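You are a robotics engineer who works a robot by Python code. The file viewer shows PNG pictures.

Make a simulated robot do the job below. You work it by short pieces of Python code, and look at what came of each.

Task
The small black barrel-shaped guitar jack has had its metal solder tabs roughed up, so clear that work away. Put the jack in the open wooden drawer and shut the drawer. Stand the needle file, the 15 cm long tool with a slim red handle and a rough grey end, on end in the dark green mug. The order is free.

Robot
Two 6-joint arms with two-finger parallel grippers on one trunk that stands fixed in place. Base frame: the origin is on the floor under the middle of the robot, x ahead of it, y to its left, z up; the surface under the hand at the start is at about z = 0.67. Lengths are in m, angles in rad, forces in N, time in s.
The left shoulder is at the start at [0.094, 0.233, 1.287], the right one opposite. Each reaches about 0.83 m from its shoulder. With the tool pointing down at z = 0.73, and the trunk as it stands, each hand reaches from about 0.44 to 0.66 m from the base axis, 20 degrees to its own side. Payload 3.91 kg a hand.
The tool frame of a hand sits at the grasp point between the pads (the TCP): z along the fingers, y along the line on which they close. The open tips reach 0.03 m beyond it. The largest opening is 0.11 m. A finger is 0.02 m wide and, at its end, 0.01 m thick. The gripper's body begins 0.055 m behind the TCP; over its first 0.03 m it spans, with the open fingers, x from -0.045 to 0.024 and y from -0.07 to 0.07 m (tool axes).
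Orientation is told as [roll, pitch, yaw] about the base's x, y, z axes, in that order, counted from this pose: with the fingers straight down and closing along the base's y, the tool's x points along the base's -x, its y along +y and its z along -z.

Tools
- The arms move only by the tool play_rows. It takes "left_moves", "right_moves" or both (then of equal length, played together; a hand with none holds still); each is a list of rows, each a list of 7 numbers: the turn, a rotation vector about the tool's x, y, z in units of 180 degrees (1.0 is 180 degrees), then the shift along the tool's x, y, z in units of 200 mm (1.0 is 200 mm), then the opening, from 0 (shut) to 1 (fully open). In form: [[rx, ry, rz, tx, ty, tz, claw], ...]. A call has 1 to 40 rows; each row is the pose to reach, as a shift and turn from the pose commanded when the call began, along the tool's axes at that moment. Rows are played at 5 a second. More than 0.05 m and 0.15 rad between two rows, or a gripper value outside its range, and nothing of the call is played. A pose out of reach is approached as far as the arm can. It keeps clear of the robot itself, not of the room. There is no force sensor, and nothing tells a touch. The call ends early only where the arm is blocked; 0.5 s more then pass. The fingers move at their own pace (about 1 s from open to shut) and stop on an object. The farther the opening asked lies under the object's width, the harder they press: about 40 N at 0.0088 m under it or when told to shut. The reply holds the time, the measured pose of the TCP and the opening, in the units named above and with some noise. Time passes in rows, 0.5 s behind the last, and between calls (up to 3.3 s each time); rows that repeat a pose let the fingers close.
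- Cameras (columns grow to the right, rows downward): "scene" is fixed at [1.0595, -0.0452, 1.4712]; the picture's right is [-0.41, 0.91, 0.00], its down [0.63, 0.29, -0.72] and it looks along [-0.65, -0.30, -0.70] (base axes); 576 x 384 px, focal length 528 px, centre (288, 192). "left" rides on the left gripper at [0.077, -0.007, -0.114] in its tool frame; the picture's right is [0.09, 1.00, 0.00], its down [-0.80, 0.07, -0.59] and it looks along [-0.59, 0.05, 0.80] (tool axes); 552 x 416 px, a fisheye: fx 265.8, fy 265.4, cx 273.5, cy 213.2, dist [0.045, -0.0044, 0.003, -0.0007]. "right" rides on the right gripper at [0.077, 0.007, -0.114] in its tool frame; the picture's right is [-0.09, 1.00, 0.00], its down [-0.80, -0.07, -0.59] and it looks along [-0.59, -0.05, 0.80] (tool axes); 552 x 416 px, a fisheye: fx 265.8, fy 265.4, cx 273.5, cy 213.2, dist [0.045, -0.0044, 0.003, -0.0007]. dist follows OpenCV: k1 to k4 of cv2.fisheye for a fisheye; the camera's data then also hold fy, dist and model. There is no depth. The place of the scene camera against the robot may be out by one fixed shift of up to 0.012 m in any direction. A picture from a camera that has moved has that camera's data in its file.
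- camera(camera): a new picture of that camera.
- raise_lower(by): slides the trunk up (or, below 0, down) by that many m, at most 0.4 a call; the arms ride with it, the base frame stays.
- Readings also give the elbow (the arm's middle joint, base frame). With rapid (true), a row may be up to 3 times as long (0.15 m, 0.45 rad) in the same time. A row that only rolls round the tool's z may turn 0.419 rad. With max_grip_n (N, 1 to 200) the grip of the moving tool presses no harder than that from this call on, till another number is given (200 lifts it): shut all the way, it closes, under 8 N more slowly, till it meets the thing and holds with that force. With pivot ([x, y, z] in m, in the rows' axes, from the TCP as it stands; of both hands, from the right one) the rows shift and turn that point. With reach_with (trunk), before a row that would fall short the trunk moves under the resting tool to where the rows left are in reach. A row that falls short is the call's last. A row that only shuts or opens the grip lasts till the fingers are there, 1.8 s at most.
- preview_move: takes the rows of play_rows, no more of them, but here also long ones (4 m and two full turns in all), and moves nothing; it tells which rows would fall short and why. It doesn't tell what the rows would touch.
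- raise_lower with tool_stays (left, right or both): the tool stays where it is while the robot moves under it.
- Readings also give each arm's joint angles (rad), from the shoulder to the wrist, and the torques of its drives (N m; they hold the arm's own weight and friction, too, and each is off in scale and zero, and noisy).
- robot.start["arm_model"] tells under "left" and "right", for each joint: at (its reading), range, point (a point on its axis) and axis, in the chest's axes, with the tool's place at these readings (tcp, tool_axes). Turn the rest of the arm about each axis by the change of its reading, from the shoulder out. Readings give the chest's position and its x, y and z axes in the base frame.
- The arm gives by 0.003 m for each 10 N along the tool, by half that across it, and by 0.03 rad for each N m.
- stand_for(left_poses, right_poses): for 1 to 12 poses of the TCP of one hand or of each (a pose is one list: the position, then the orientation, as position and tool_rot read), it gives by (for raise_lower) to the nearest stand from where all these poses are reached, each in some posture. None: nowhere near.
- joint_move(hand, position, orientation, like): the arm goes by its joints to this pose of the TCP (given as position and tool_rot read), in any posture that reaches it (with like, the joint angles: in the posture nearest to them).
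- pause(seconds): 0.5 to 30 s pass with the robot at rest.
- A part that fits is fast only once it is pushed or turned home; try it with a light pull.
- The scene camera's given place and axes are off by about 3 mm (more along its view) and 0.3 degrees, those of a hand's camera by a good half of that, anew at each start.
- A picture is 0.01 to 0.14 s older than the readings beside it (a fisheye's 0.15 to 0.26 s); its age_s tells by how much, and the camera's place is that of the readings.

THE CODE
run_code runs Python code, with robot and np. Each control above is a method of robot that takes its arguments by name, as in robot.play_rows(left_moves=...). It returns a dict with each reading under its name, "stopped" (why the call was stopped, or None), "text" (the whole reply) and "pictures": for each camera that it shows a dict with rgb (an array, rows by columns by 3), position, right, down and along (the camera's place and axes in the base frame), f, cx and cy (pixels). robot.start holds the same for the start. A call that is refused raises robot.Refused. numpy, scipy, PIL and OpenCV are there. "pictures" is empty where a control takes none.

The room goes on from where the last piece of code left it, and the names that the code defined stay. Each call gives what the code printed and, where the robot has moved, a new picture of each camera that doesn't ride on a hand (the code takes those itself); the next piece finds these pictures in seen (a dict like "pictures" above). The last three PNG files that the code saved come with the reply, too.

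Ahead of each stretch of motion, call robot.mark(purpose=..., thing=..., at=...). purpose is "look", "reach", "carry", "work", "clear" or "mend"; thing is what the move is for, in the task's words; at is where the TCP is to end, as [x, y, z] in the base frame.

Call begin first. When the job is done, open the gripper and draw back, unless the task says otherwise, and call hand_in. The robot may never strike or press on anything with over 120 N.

Request:
begin()

```text
The code runs in /workdir/runs/start0.
t: 0.0
left_position: [0.6007, -0.0145, 0.9822]
left_tool_rot: [0.003, 0.002, 0.0]
left_opening: 0.1101
left_joint angles: [0.92, -0.302, 0.0, 1.082, -0.105, -1.963, 0.393]
left_joint torques: [25.53, -2.61, 0.5, 4.05, -0.12, -0.22, 0.18]
left_elbow: [0.3423, 0.0921, 1.0828]
right_position: [0.3249, -0.4766, 1.0098]
right_tool_rot: [0.003, 0.002, 0.0]
right_opening: 0.1101
right_joint angles: [-0.353, 1.628, 0.0, 2.117, 1.447, -1.243, 0.487]
right_joint torques: [4.69, 13.3, 0.95, 0.28, 0.05, -0.2, 0.05]
right_elbow: [0.0687, -0.5864, 1.3006]
trunk travel left (down, up): [-0.775, 0.165]
chest position: [0.0046, -0.0029, 1.2802]
chest axes: [[1.0, 0.0002, -0.0035], [-0.0002, 1.0, 0.0027], [0.0035, -0.0027, 1.0]]
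at 0 s; pictures: scene
```

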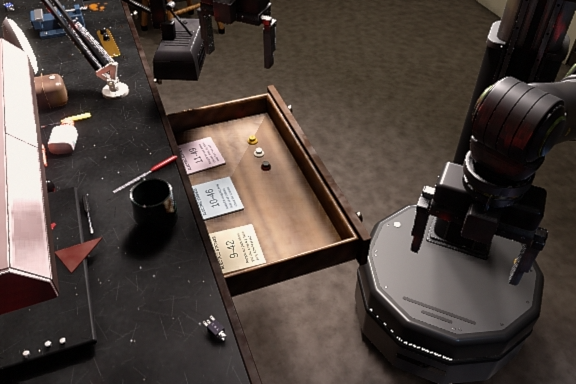

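```python
from PIL import Image
import cv2, json
print(robot.start.keys())
print(robot.start['arm_model'])
P={}
for c in ['scene','left','right']:
    r=robot.camera(camera=c)
    p=r['pictures'][c]; P[c]=p
    print(c,{k:v for k,v in p.items() if k!='rgb'})
    im=Image.fromarray(p['rgb']); im=im.resize((im.width*2,im.height*2),Image.LANCZOS); im.save(c+'.png')
print(r['text'])
```

```text
dict_keys(['stopped', 'text', 't', 'left_position', 'left_tool_rot', 'left_opening', 'left_joint angles', 'left_joint torques', 'left_elbow', 'right_position', 'right_tool_rot', 'right_opening', 'right_joint angles', 'right_joint torques', 'right_elbow', 'trunk travel left (down, up)', 'chest position', 'chest axes', 'pictures', 'arm_model'])
{'left': {'at': [0.92014, -0.30212, 0.0, 1.08245, -0.10472, -1.96367, 0.3927], 'range': [[-1.15192, 2.96706], [-0.40143, 2.56563], [0.0, 0.0], [0.03491, 2.51327], [-2.86234, 2.86234], [-2.00713, 2.00713], [-3.00197, 3.00197]], 'point': [[0.0755, 0.1685, 0.0], [0.0893, 0.2368, 0.0065], [0.1606, 0.1966, -0.0593], [0.3392, 0.0991, -0.1972], [0.4246, 0.0616, -0.1793], [0.5925, -0.0077, -0.1025], [0.5928, -0.008, -0.1575]], 'axis': [[0.0009, -0.9696, -0.2448], [0.603, -0.1948, 0.7736], [0.0, 0.0, 0.0], [-0.4177, -0.9033, 0.0981], [-0.8514, 0.3514, -0.3894], [-0.3822, -0.9241, 0.0019], [-0.0059, 0.0045, 1.0]], 'slides': [False, False, False, False, False, False, False], 'tcp': [0.5936, -0.0086, -0.2925], 'tool_axes': [[-1.0, -0.0005, -0.0059], [-0.0005, 1.0, -0.0045], [0.0059, -0.0045, -1.0]]}, 'right': {'at': [-0.35221, 1.62857, 0.0, 2.11639, 1.44758, -1.24233, 0.48782], 'range': [[-1.15192, 2.96706], [-0.40143, 2.56563], [0.0, 0.0], [0.03491, 2.51327], [-2.86234, 2.86234], [-2.00713, 2.00713], [-3.00197, 3.00197]], 'point': [[0.0755, -0.1615, 0.0009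], [0.0695, -0.2313, 0.0021], [0.0626, -0.3358, 0.0096], [0.0652, -0.5813, 0.0205], [0.1515, -0.5582, -0.0114], [0.3167, -0.4709, -0.0744], [0.317, -0.4711, -0.1294]], 'axis': [[-0.0009, -0.9682, 0.25], [-0.9398, 0.0862, 0.3307], [0.0, 0.0, 0.0], [0.3353, 0.0454, 0.941], [0.8377, 0.4427, -0.3199], [0.469, -0.8832, 0.006], [0.0054, -0.004, -1.0]], 'slides': [False, False, False, False, False, False, False], 'tcp': [0.3178, -0.4716, -0.2644], 'tool_axes': [[-1.0, -0.0004, -0.0054], [-0.0004, 1.0, -0.004], [0.0054, -0.004, -1.0]]}}
scene {'position': array([ 1.0595, -0.0452,  1.4712]), 'right': array([-0.4137,  0.9104,  0.    ]), 'down': array([ 0.6335,  0.2879, -0.7182]), 'along': array([-0.6539, -0.2971, -0.6958]), 'f': 527.5, 'cx': 288.0, 'cy': 192.0, 'age_s': 0.095}
left {'position': array([ 0.5232, -0.0214,  1.0968]), 'right': array([-8.910e-02,  9.961e-01,  9.000e-04]), 'down': array([0.8018, 0.0712, 0.5934]), 'along': array([ 0.591 ,  0.0536, -0.8049]), 'f': 265.8, 'cx': 273.5, 'cy': 213.2, 'fy': 265.4, 'dist': array([ 0.045 , -0.0044,  0.003 , -0.0007]), 'model': 'fisheye', 'age_s': 0.186}
right {'position': array([ 0.2489, -0.4706,  1.1259]), 'right': array([0.0871, 0.9962, 0.0016]), 'down': array([ 0.8013, -0.071 ,  0.5941]), 'along': array([ 0.5919, -0.0504, -0.8044]), 'f': 265.8, 'cx': 273.5, 'cy': 213.2, 'fy': 265.4, 'dist': array([ 0.045 , -0.0044,  0.003 , -0.0007]), 'model': 'fisheye', 'age_s': 0.177}
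taken
at 0 s; pictures: scene.png, left.png, right.png
```

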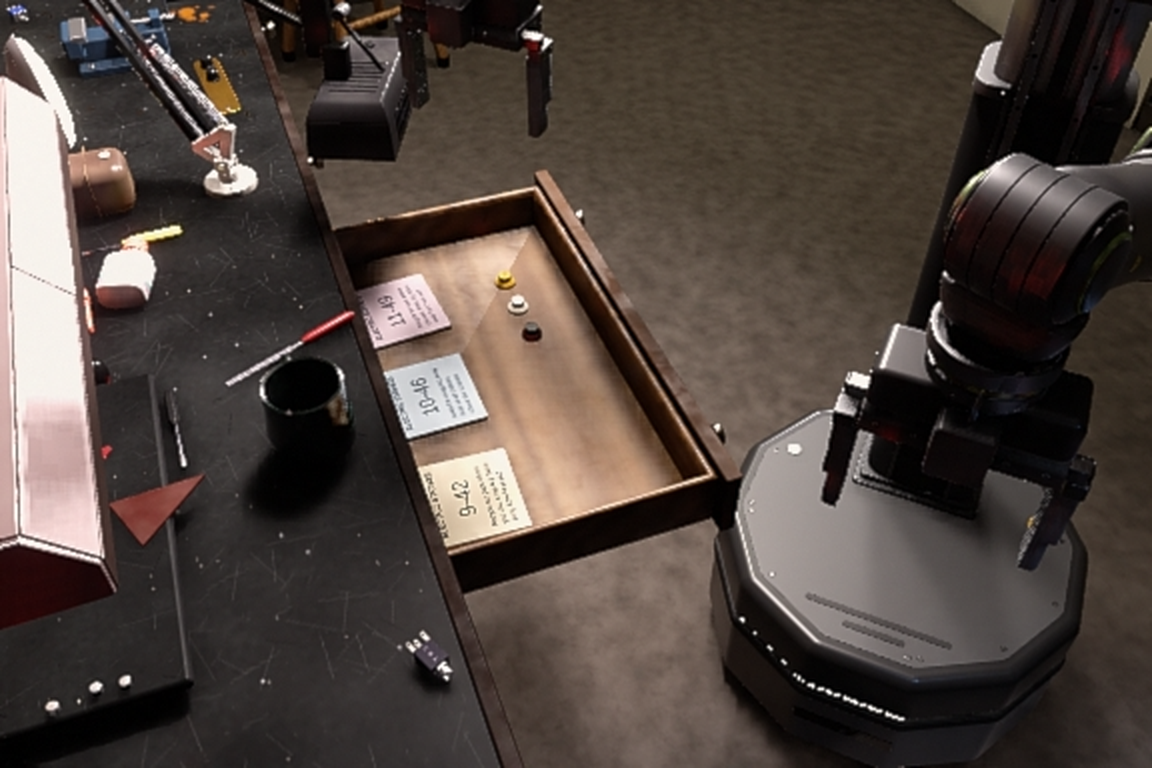

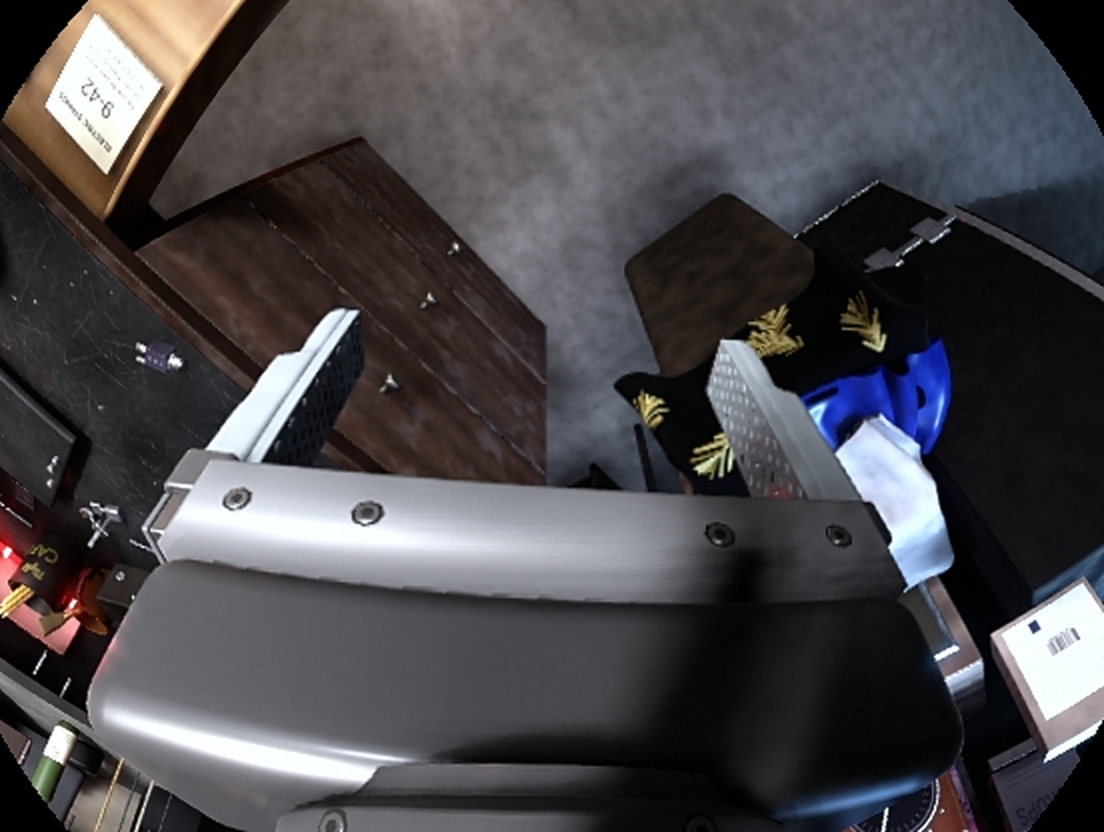

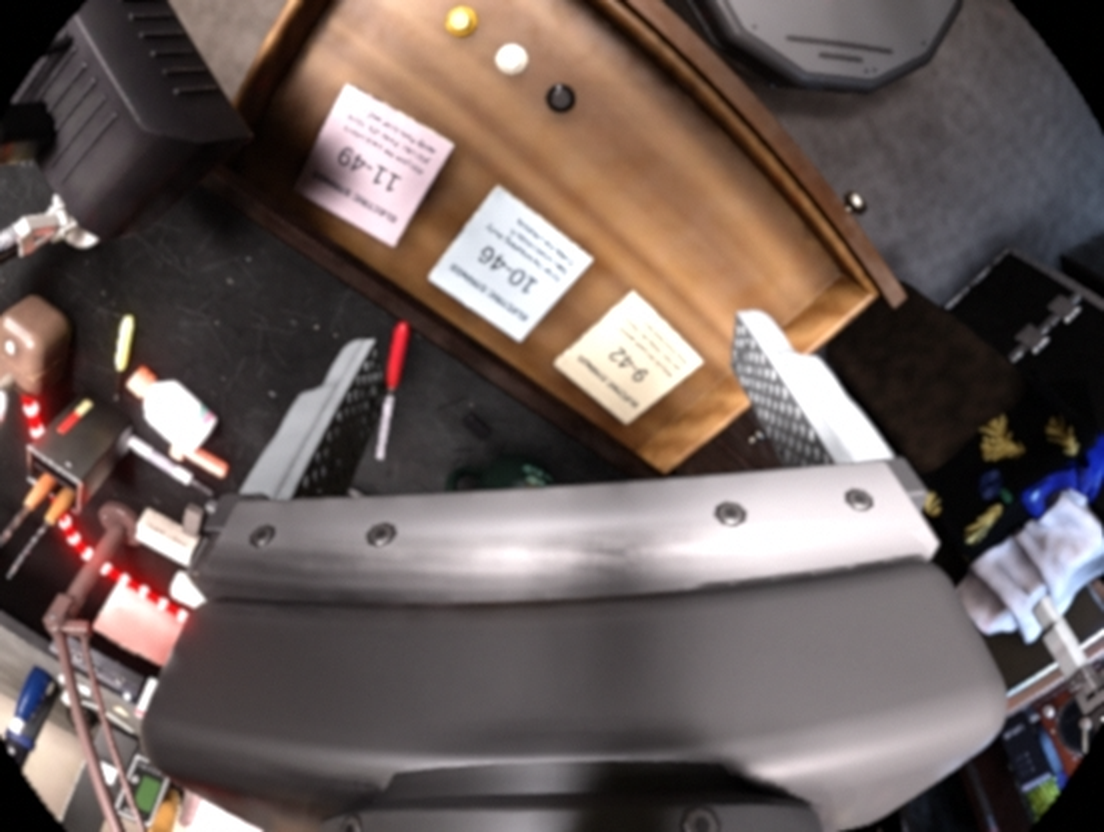

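```python
def ray(p,u,v):
    if p.get('model')=='fisheye':
        K=np.array([[p['f'],0,p['cx']],[0,p['fy'],p['cy']],[0,0,1.]])
        x=(u-p['cx'])/p['f']; y=(v-p['cy'])/p['fy']
        td=np.hypot(x,y); th=td; k=p['dist']
        for _ in range(20):
            f=th*(1+k[0]*th**2+k[1]*th**4+k[2]*th**6+k[3]*th**8)-td
            df=1+3*k[0]*th**2+5*k[1]*th**4+7*k[2]*th**6+9*k[3]*th**8
            th-=f/df
        s=np.sin(th)/td if td>1e-9 else 1
        d=x*s*np.array(p['right'])+y*s*np.array(p['down'])+np.cos(th)*np.array(p['along'])
    else:
        d=(u-p['cx'])/p['f']*np.array(p['right'])+(v-p['cy'])/p['f']*np.array(p['down'])+np.array(p['along'])
    return np.array(p['position']),d/np.linalg.norm(d)
def proj(p,X):
    X=np.asarray(X,float)
    d=X-np.array(p['position'])
    x=d@np.array(p['right']); y=d@np.array(p['down']); z=d@np.array(p['along'])
    if p.get('model')=='fisheye':
        r=np.hypot(x,y); th=np.arctan2(r,z); k=p['dist']
        td=th*(1+k[0]*th**2+k[1]*th**4+k[2]*th**6+k[3]*th**8)
        return np.stack([p['cx']+p['f']*td*x/r,p['cy']+p['fy']*td*y/r],-1)
    return np.stack([p['cx']+p['f']*x/z,p['cy']+p['f']*y/z],-1)
def onz(p,u,v,z):
    o,d=ray(p,u,v); return o+d*(z-o[2])/d[2]
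def tri(*obs):
    A=np.zeros((3,3));b=np.zeros(3);R=[]
    for p,u,v in obs:
        o,d=ray(p,u,v); M=np.eye(3)-np.outer(d,d); A+=M;b+=M@o;R.append((o,M))
    X=np.linalg.solve(A,b)
    return X.round(4),[round(float(np.linalg.norm(M@(X-o))),4) for o,M in R]
from PIL import ImageDraw
def crop(p,box,s,name,gamma=1.0,grid=10):
    a=p['rgb'] if isinstance(p,dict) else p
    a=(255*(a/255.)**gamma).astype(np.uint8)
    x0,y0,x1,y1=box
    im=Image.fromarray(a).crop(box).resize(((x1-x0)*s,(y1-y0)*s),Image.BICUBIC)
    d=ImageDraw.Draw(im)
    if grid:
        for x in range((x0//grid+1)*grid,x1,grid):
            X=(x-x0+0.5)*s; d.line([(X,0),(X,8)],fill=(0,255,0)); d.text((X+2,8),str(x),fill=(0,255,0))
        for y in range((y0//grid+1)*grid,y1,grid):
            Y=(y-y0+0.5)*s; d.line([(0,Y),(8,Y)],fill=(0,255,0)); d.text((10,Y-4),str(y),fill=(0,255,0))
    im.save(name); return im
def avg(c,n=6):
    ps=[robot.camera(camera=c)['pictures'][c] for _ in range(n)]
    q=dict(ps[0]); q['rgb']=np.mean([p['rgb'].astype(float) for p in ps],0).round().astype(np.uint8)
    for k in ['position','right','down','along']: q[k]=np.mean([p[k] for p in ps],0)
    return q
S0=avg('scene');L0=avg('left');R0=avg('right')
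crop(S0,(90,130,230,270),7,'a.png',0.6)
crop(S0,(180,290,260,370),10,'b.png',0.6)
crop(L0,(40,140,130,220),10,'c.png',0.6)
```

```text
at 0 s; pictures: a.png, b.png, c.png
```

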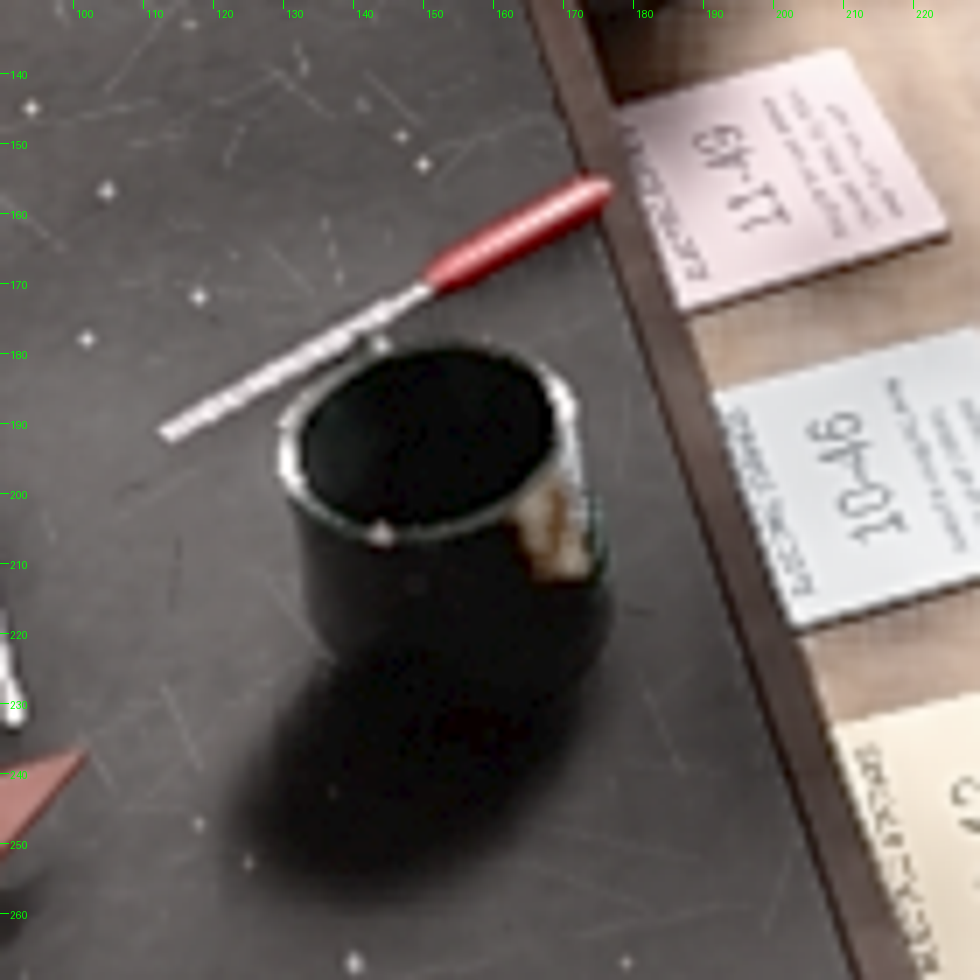

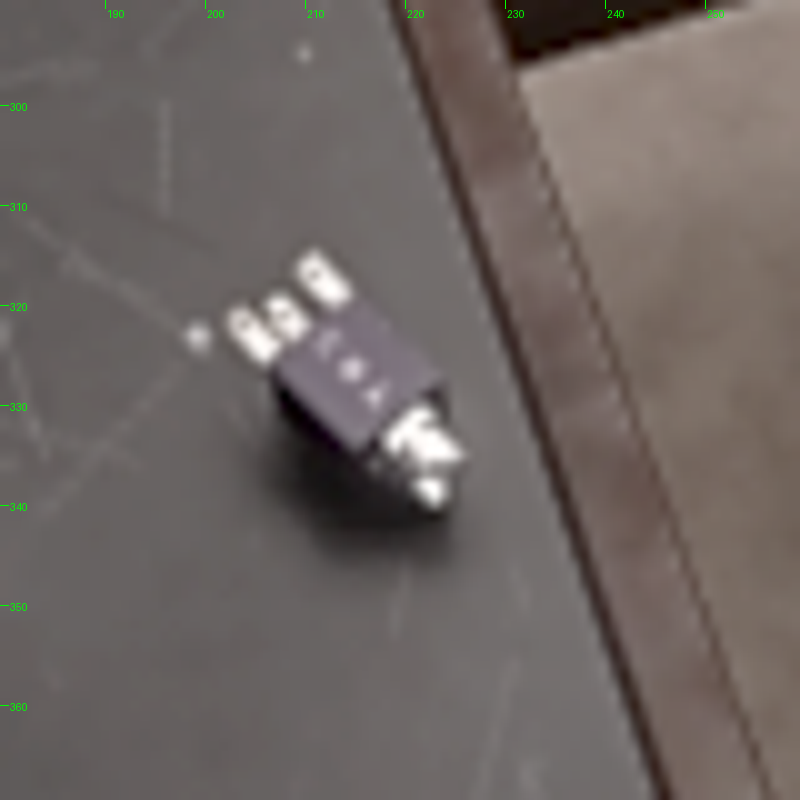

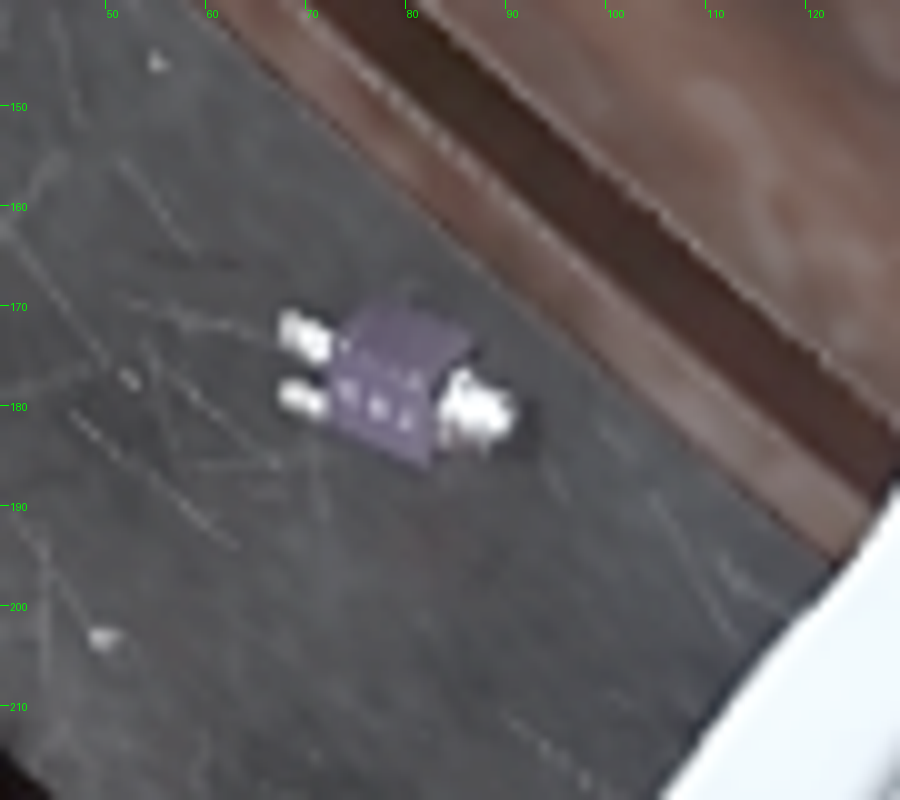

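```python
crop(R0,(160,140,320,260),7,'a.png',0.5)
crop(L0,(0,60,200,340),4,'b.png',0.6,20)
crop(S0,(0,0,260,384),3,'c.png',0.55,20)
```

```text
at 0 s; pictures: a.png, b.png, c.png
```

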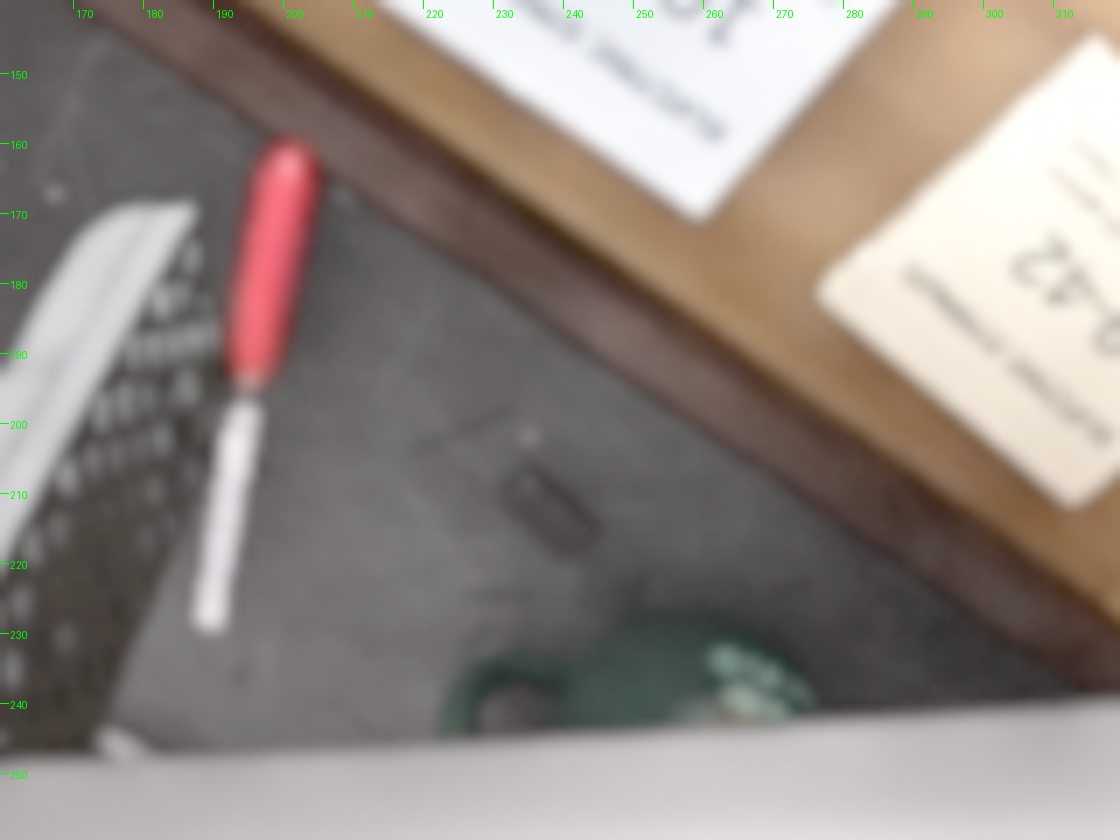

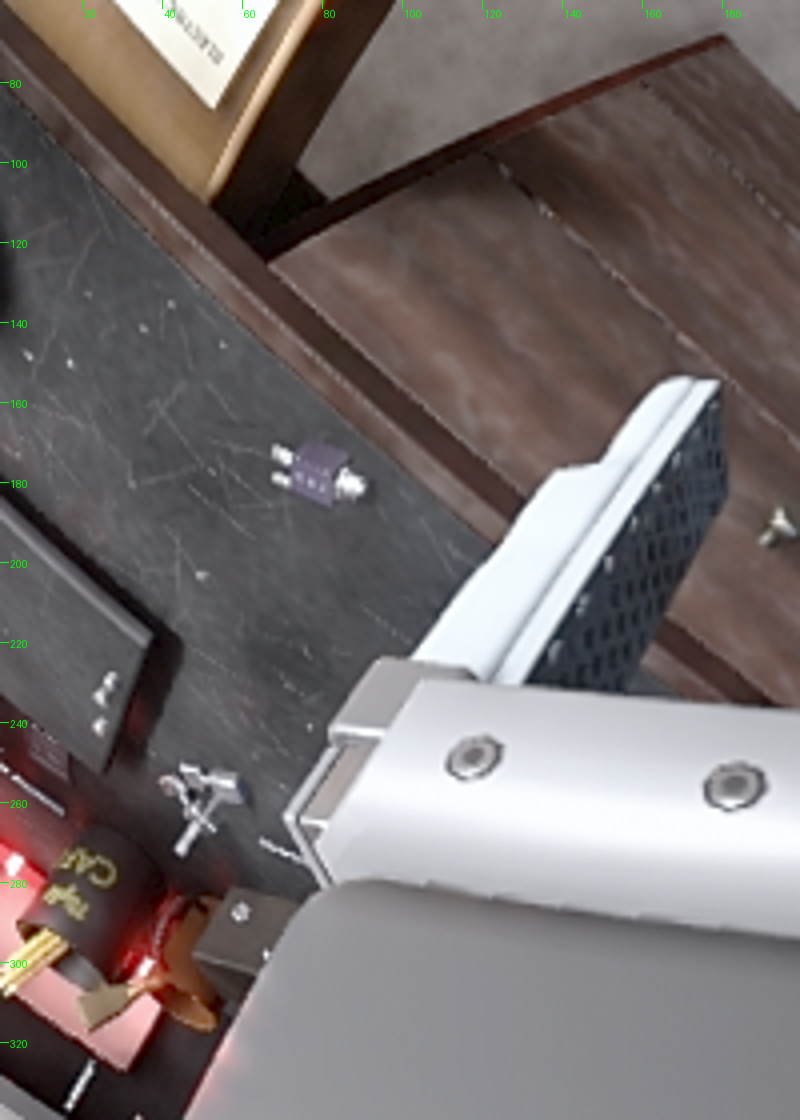

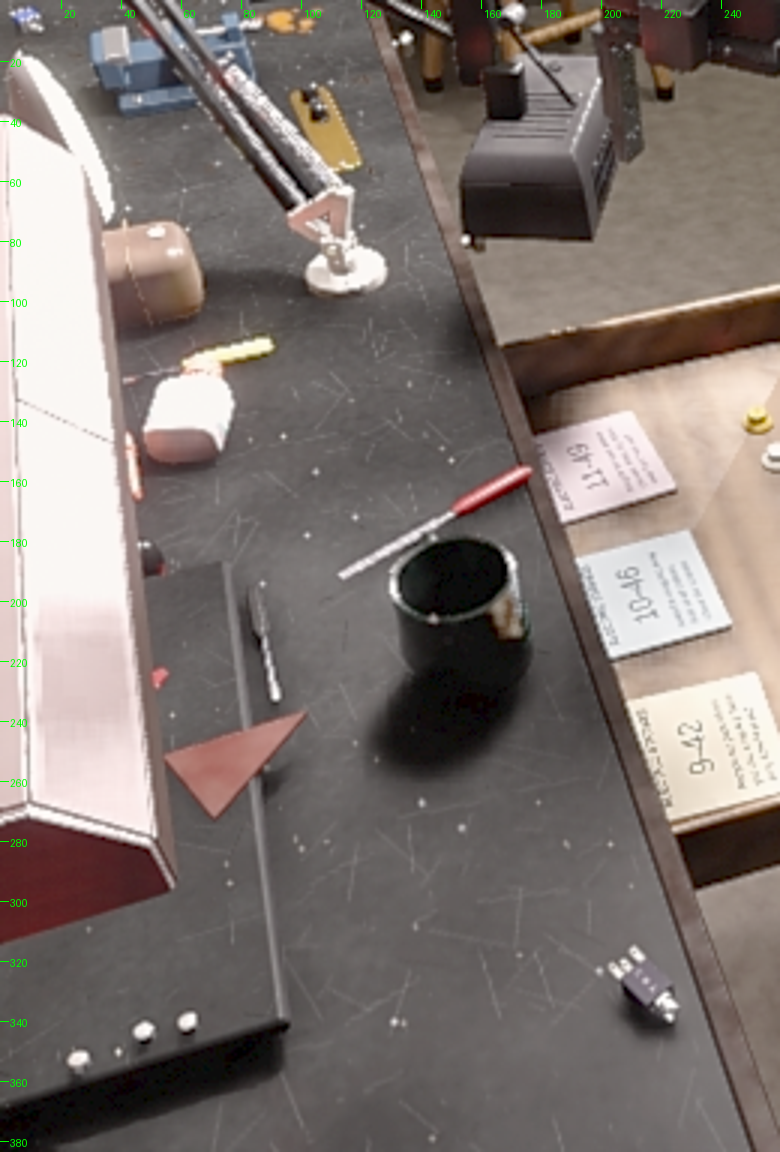

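```python
print('red end',tri((S0,176,156),(R0,201,161)))
print('red/grey',tri((S0,150.5,170),(R0,195,195)))
print('tip',tri((S0,112.5,191.7),(R0,189.3,229.5)))
print('jack letter',tri((S0,214.5,326.5),(L0,77.3,180)))
print('speck',tri((S0,199,323),(L0,52.5,177.5)))
print('speck',tri((S0,210,294.7),(L0,55.3,145.7)))
print('knobs', tri((S0,252.5,139),(R0,230.5,10)),tri((S0,259,151),(R0,256,29)),tri((S0,266,164.5),(R0,280.5,48.5)))
print('pack', tri((S0,224.7,162),(R0,227,72)),tri((S0,208.5,136.7),(R0,173.5,42)),tri((S0,251.5,224),(R0,316.5,146),(L0,50,6)),tri((S0,266,262),(R0,352,181),(L0,81,43)))
crop(S0,(150,70,390,310),5,'a.png',0.6)
crop(R0,(100,0,470,250),3,'b.png',0.6,20)
```

```text
red end (array([ 0.4033, -0.5927,  0.7744]), [0.0017, 0.0017])
red/grey (array([ 0.4606, -0.6158,  0.7745]), [0.0009, 0.0009])
tip (array([ 0.537 , -0.6503,  0.7674]), [0.0018, 0.0018])
jack letter (array([ 0.718 , -0.3201,  0.7795]), [0.001, 0.001])
speck (array([ 0.7147, -0.3554,  0.7824]), [0.012, 0.012])
speck (array([ 0.6636, -0.3616,  0.7647]), [0.0012, 0.0012])
knobs (array([ 0.1931, -0.5301,  0.6883]), [0.0014, 0.0014]) (array([ 0.2277, -0.4954,  0.6894]), [0.0014, 0.0014]) (array([ 0.2615, -0.4612,  0.6872]), [0.0011, 0.0011])
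pack (array([ 0.2904, -0.5499,  0.6851]), [0.0027, 0.0027]) (array([ 0.2269, -0.6288,  0.6862]), [0.0036, 0.0036]) (array([ 0.4338, -0.4084,  0.6786]), [0.0041, 0.0007, 0.0041]) (array([ 0.5108, -0.3387,  0.6827]), [0.0026, 0.0004, 0.0025])
at 0 s; pictures: a.png, b.png
```

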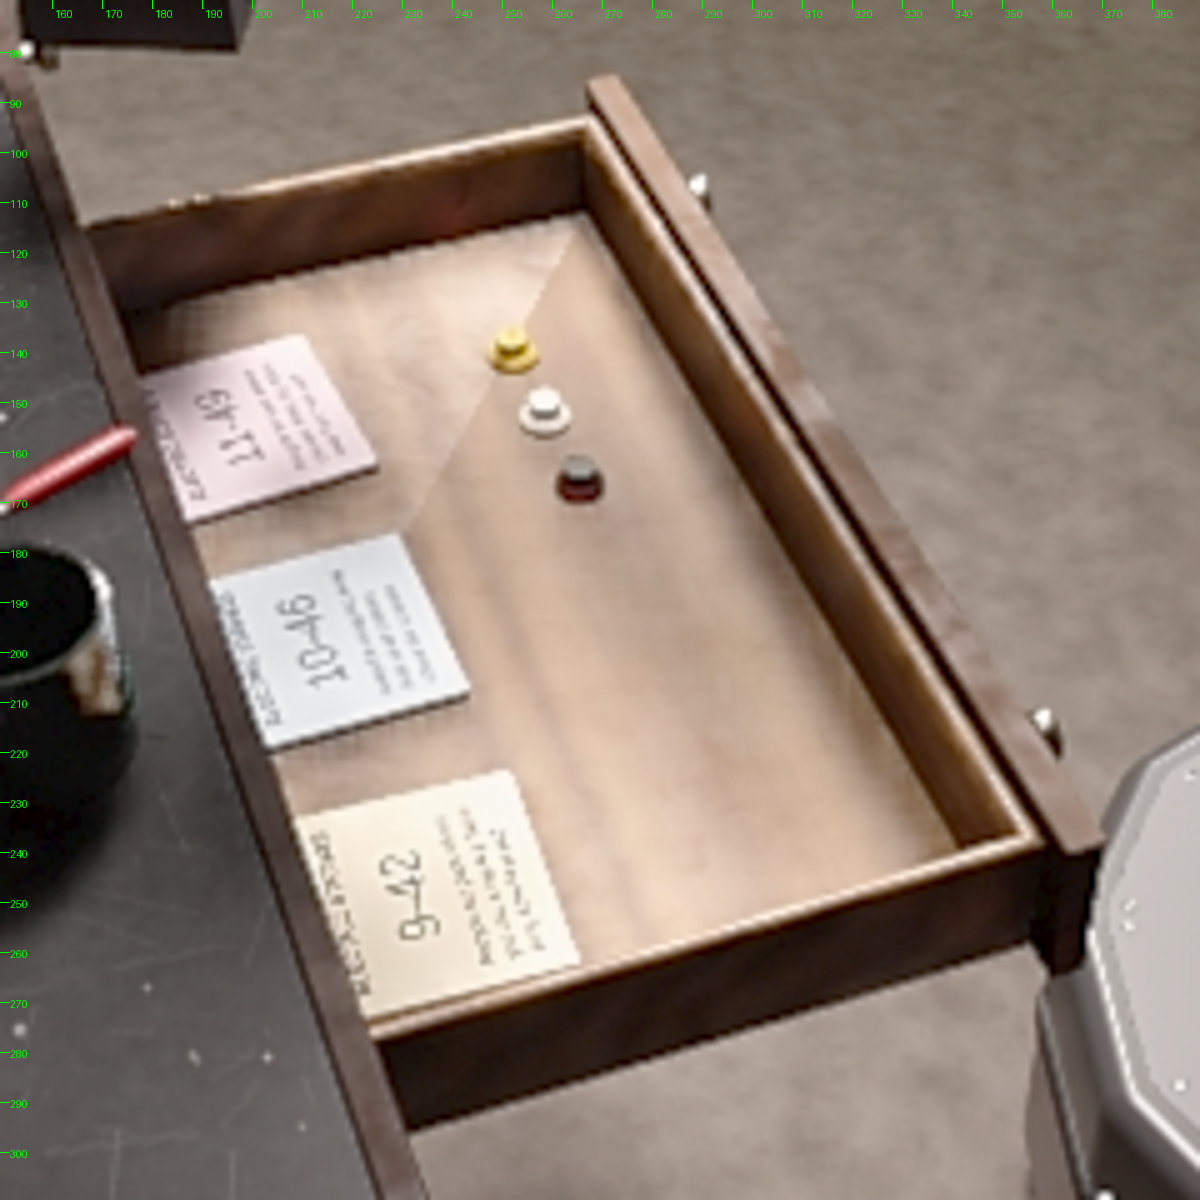

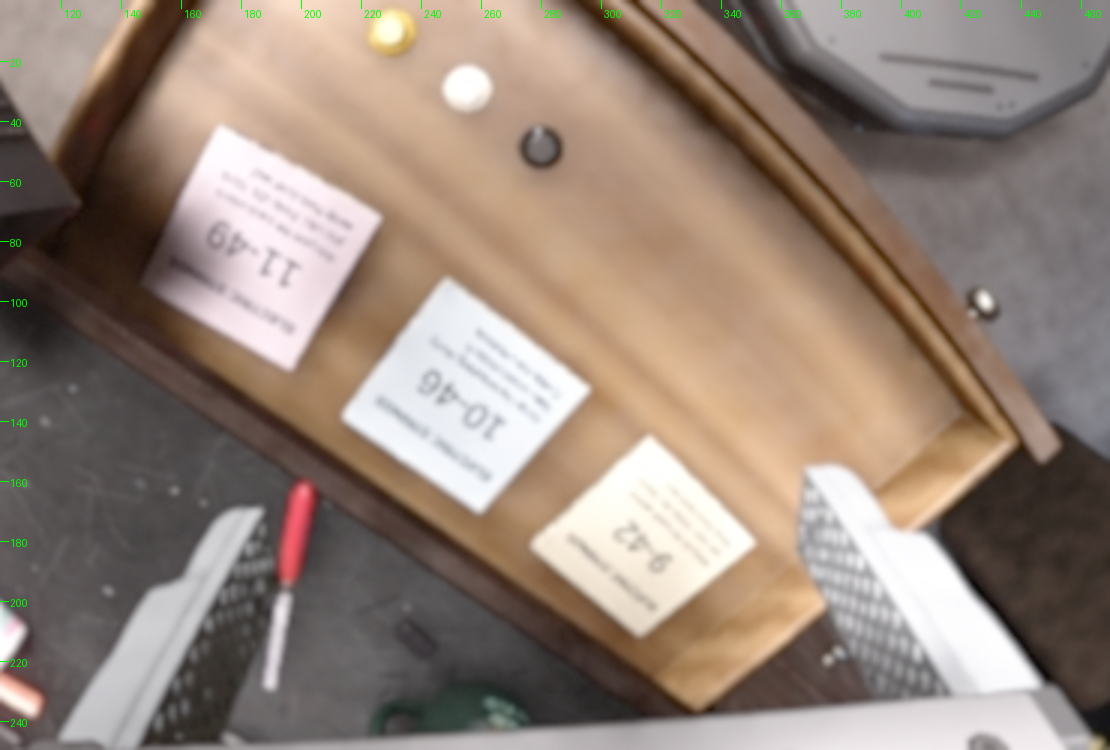

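```python
print('front corner out',tri((S0,370,238.5),(R0,453,148)),'in',tri((S0,363.5,240),(R0,447,154)))
print('side corner',tri((S0,356,237),(R0,437,146)))
print('knob',tri((S0,359,215),(R0,427,100)))
print('floor corner',tri((S0,342,240),(R0,419,137)))
for z in [0.74,0.75]:
  print(z,[onz(S0,u,v,z).round(3) for u,v in [(267,86),(273,84.5),(370,238.5),(363.5,240)]])
print('bench edge',[onz(S0,u,v,0.765).round(3) for u,v in [(155,82),(180,152),(223,275),(256,370)]])
print('bench edge R',[onz(R0,u,v,0.765).round(3) for u,v in [(110,84),(220,160),(330,237)]])
print('dark thing',onz(R0,238,212,0.77), proj(S0,onz(R0,238,212,0.77)))
def ortho(p,z,xr=(0.1,0.95),yr=(-0.95,0.05),res=0.001,g=0.6):
    xs=np.arange(xr[1],xr[0],-res); ys=np.arange(yr[1],yr[0],-res)
    X,Y=np.meshgrid(xs,ys,indexing='ij')
    uv=proj(p,np.stack([X,Y,np.full_like(X,z)],-1)).astype(np.float32)
    a=(255*(p['rgb']/255.)**g).astype(np.uint8)
    im=Image.fromarray(cv2.remap(a,uv[...,0],uv[...,1],cv2.INTER_CUBIC))
    d=ImageDraw.Draw(im)
    st=0.1 if xr[1]-xr[0]>0.4 else (0.02 if xr[1]-xr[0]>0.11 else 0.01)
    for x in np.arange(np.ceil(xr[0]/st)*st,xr[1],st):
        r=(xr[1]-x)/res; d.text((2,r),f'{x:.2f}',fill=(0,255,0))
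        for y in np.arange(np.ceil(yr[0]/st)*st,yr[1],st):
            c=(yr[1]-y)/res; d.line([(c-3,r),(c+3,r)],fill=(0,255,0)); d.line([(c,r-3),(c,r+3)],fill=(0,255,0))
    for y in np.arange(np.ceil(yr[0]/st)*st,yr[1],st):
        d.text(((yr[1]-y)/res,2),f'{y:.2f}',fill=(0,255,0))
    return im
ortho(S0,0.765).save('a.png'); ortho(R0,0.765).save('b.png')
```

```text
front corner out (array([ 0.4195, -0.1695,  0.7394]), [0.0017, 0.0017]) in (array([ 0.4301, -0.1797,  0.7409]), [0.0005, 0.0005])
side corner (array([ 0.4195, -0.197 ,  0.7297]), [0.0003, 0.0003])
knob (array([ 0.3428, -0.2165,  0.706 ]), [0.0011, 0.0011])
floor corner (array([ 0.4138, -0.2232,  0.7032]), [0.0018, 0.0018])
0.74 [array([ 0.046, -0.564,  0.74 ]), array([ 0.033, -0.553,  0.74 ]), array([ 0.421, -0.171,  0.74 ]), array([ 0.43, -0.18,  0.74])]
0.75 [array([ 0.059, -0.557,  0.75 ]), array([ 0.047, -0.546,  0.75 ]), array([ 0.43 , -0.169,  0.75 ]), array([ 0.438, -0.178,  0.75 ])]
bench edge [array([ 0.178, -0.804,  0.765]), array([ 0.38 , -0.602,  0.765]), array([ 0.62 , -0.363,  0.765]), array([ 0.747, -0.237,  0.765])]
bench edge R [array([ 0.264, -0.707,  0.765]), array([ 0.408, -0.565,  0.765]), array([ 0.578, -0.394,  0.765])]
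dark thing [ 0.50307522 -0.55163515  0.77      ] [166.48607453 194.79174216]
at 0 s; pictures: a.png, b.png
```

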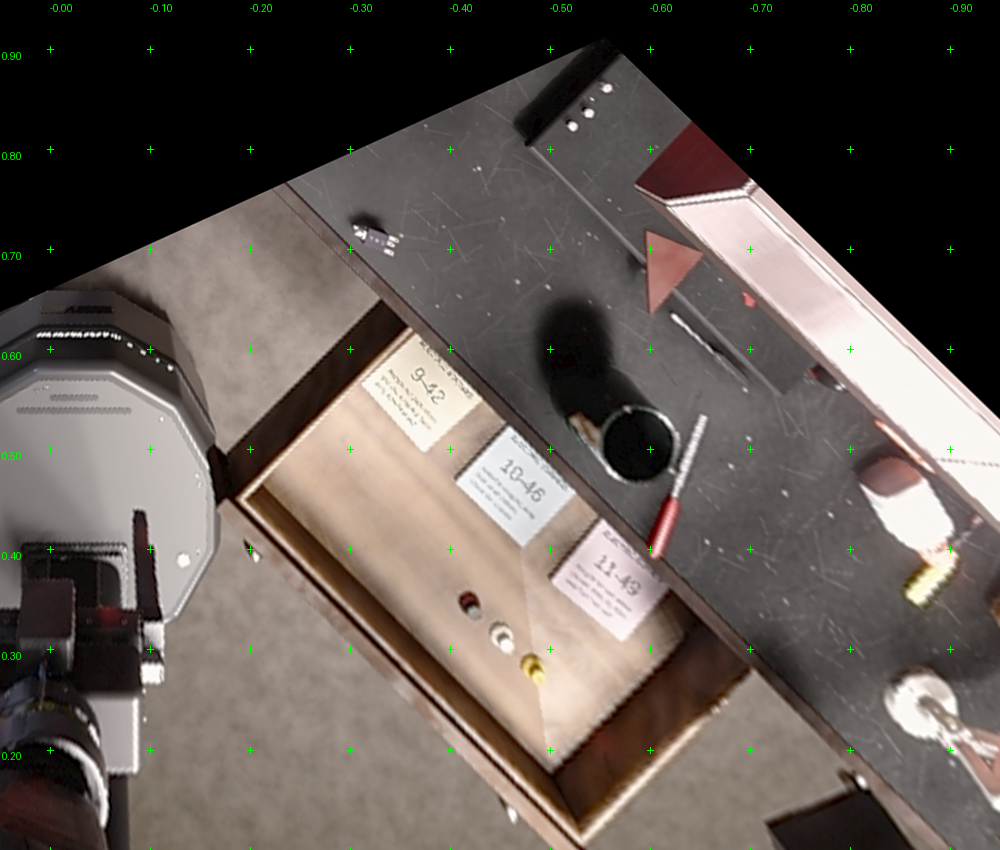

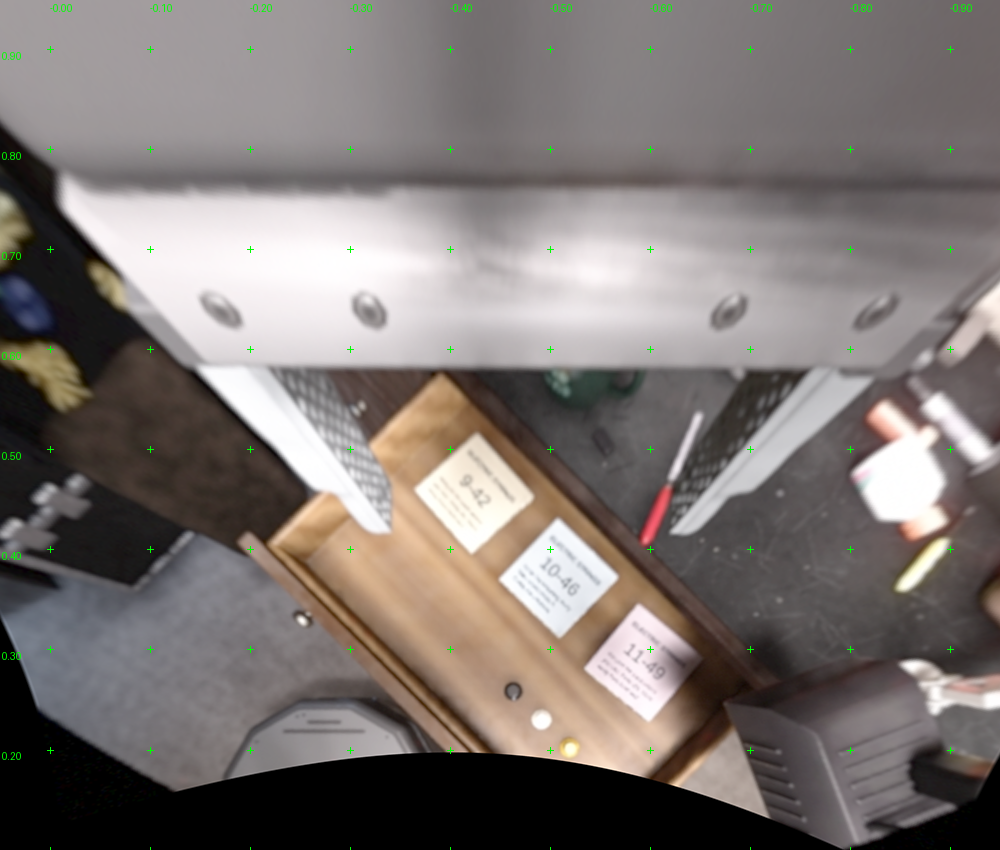

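```python
crop(S0,(100,0,290,110),6,'a.png',0.5)
crop(R0,(0,0,160,200),6,'b.png',0.5)
crop(S0,(115,165,190,245),12,'c.png',0.33,5)
```

```text
at 0 s; pictures: a.png, b.png, c.png
```

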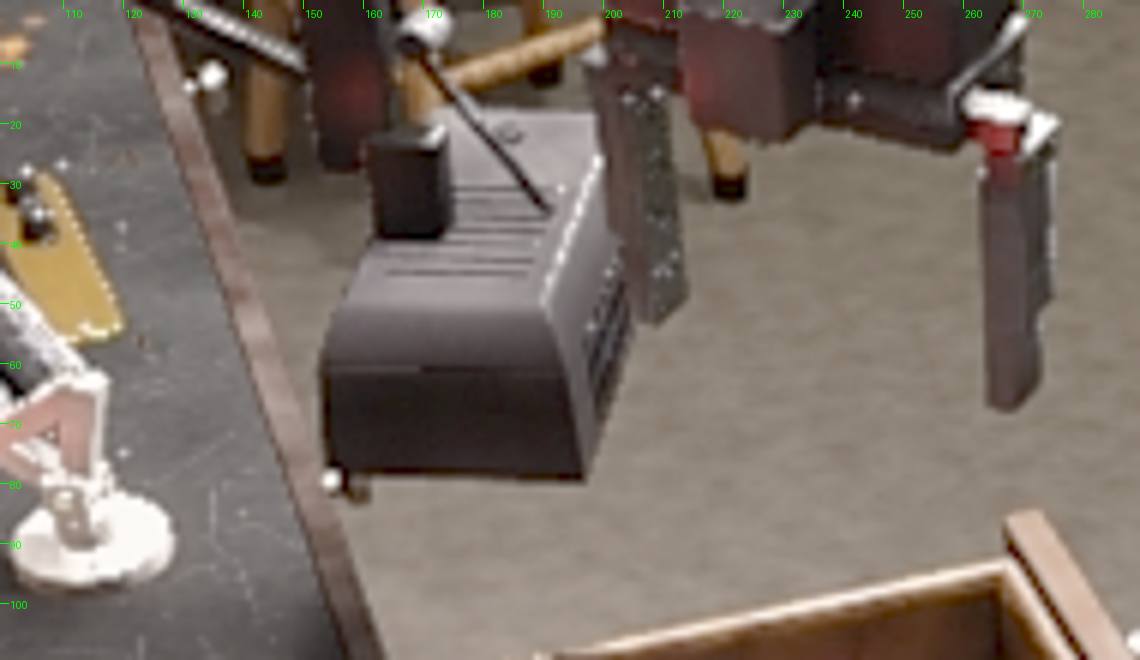

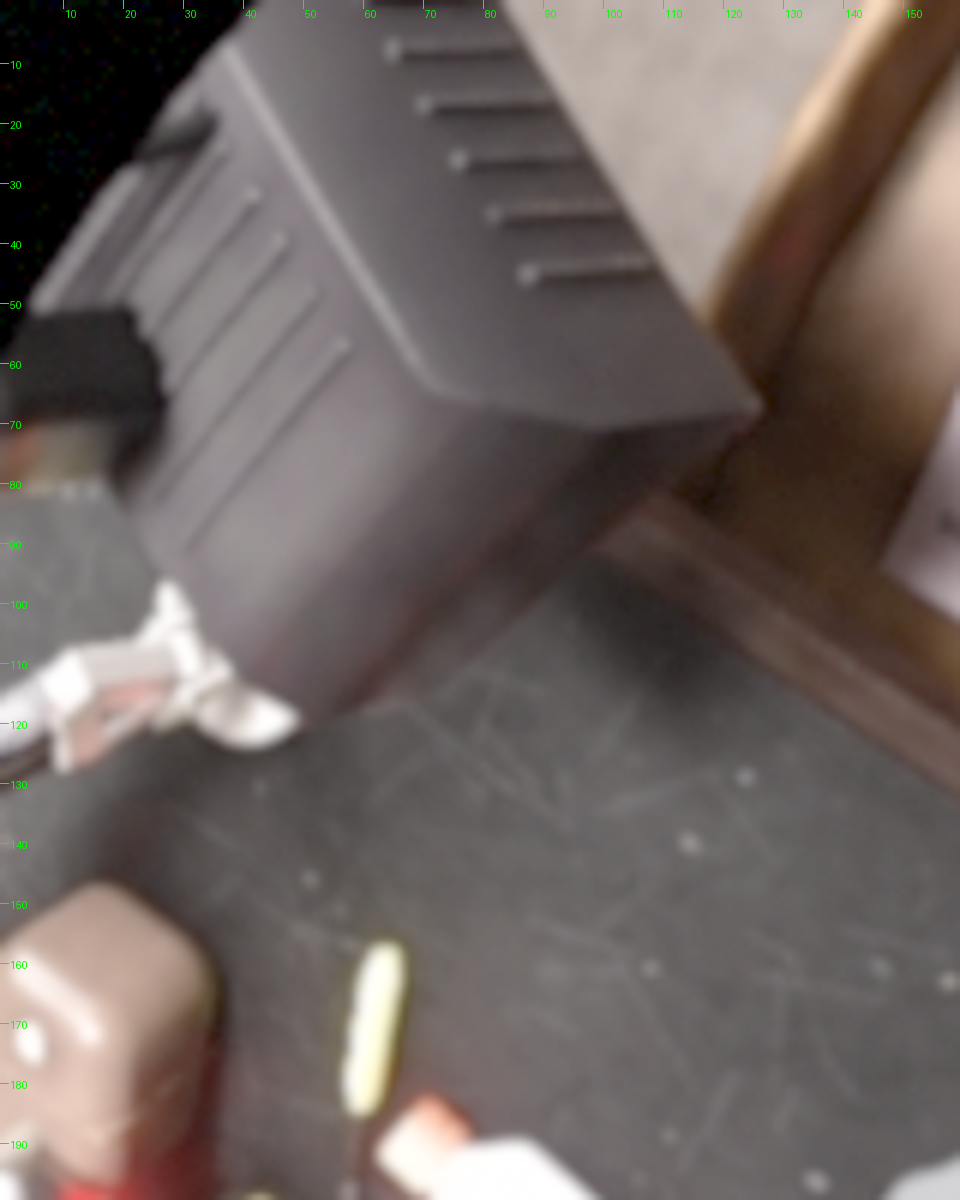

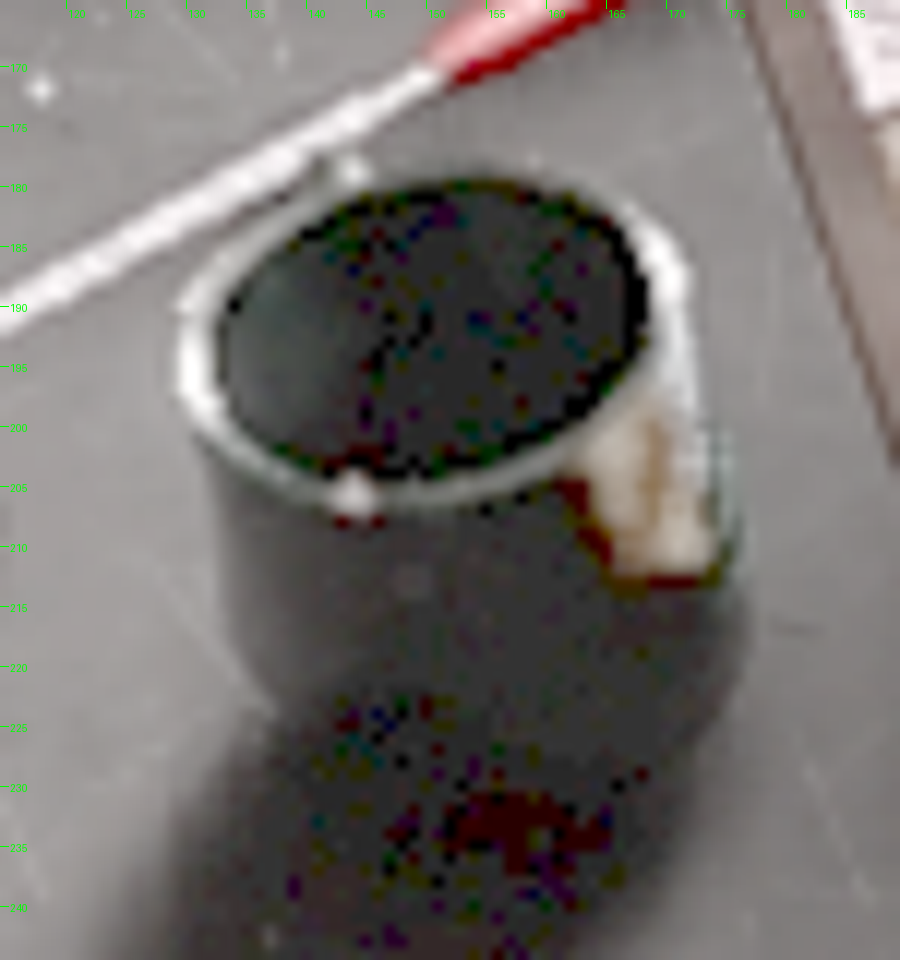

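```python
print(tri((S0,196.5,79.5),(R0,126,67)))
print(tri((S0,194,61),(R0,100,71)))
print(tri((S0,189.5,50),(R0,72,64)))
print(tri((S0,154,78),(R0,66,116)))
print(tri((S0,199,25),(R0,37,6)))
print('lamp base',onz(S0,115,90,0.77))
from scipy.optimize import least_squares
from scipy.spatial.transform import Rotation as Rot
rim=[(130.5,194),(133,188),(140,181.7),(152,178.5),(163,180.5),(169.5,187),(168,195.5),(160,203),(148,205.7),(138,204),(132.5,200)]
for z in [0.84,0.85,0.86]:
    pts=np.array([onz(S0,u,v,z)[:2] for u,v in rim])
    f=least_squares(lambda c:np.linalg.norm(pts-c[:2],axis=1)-c[2],[0.57,-0.54,0.04]); print(z,f.x.round(4),np.abs(f.fun).max().round(4))
print('mug foot from R',[onz(R0,u,v,0.765).round(3) for u,v in [(243,232),(256,227),(270,232),(277,239)]])
AM=robot.start['arm_model']
st=robot.camera(camera='scene')
print(st.keys())
```

```text
(array([ 0.2482, -0.6259,  0.8565]), [0.0033, 0.0033])
(array([ 0.2445, -0.6294,  0.8983]), [0.0025, 0.0025])
(array([ 0.2298, -0.6478,  0.912 ]), [0.0024, 0.0024])
(array([ 0.2799, -0.7185,  0.858 ]), [0.0023, 0.0023])
(array([ 0.1741, -0.6519,  0.9395]), [0.0056, 0.0056])
lamp base [ 0.25279936 -0.86528147  0.77      ]
0.84 [ 0.5638 -0.5305  0.0335] 0.001
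0.85 [ 0.5716 -0.5228  0.033 ] 0.001
0.86 [ 0.5795 -0.5152  0.0325] 0.001
mug foot from R [array([ 0.551, -0.551,  0.765]), array([ 0.542, -0.527,  0.765]), array([ 0.556, -0.503,  0.765]), array([ 0.573, -0.492,  0.765])]
dict_keys(['stopped', 'text', 'taken', 'pictures'])
at 0 s; pictures: none, as the robot has not moved
```

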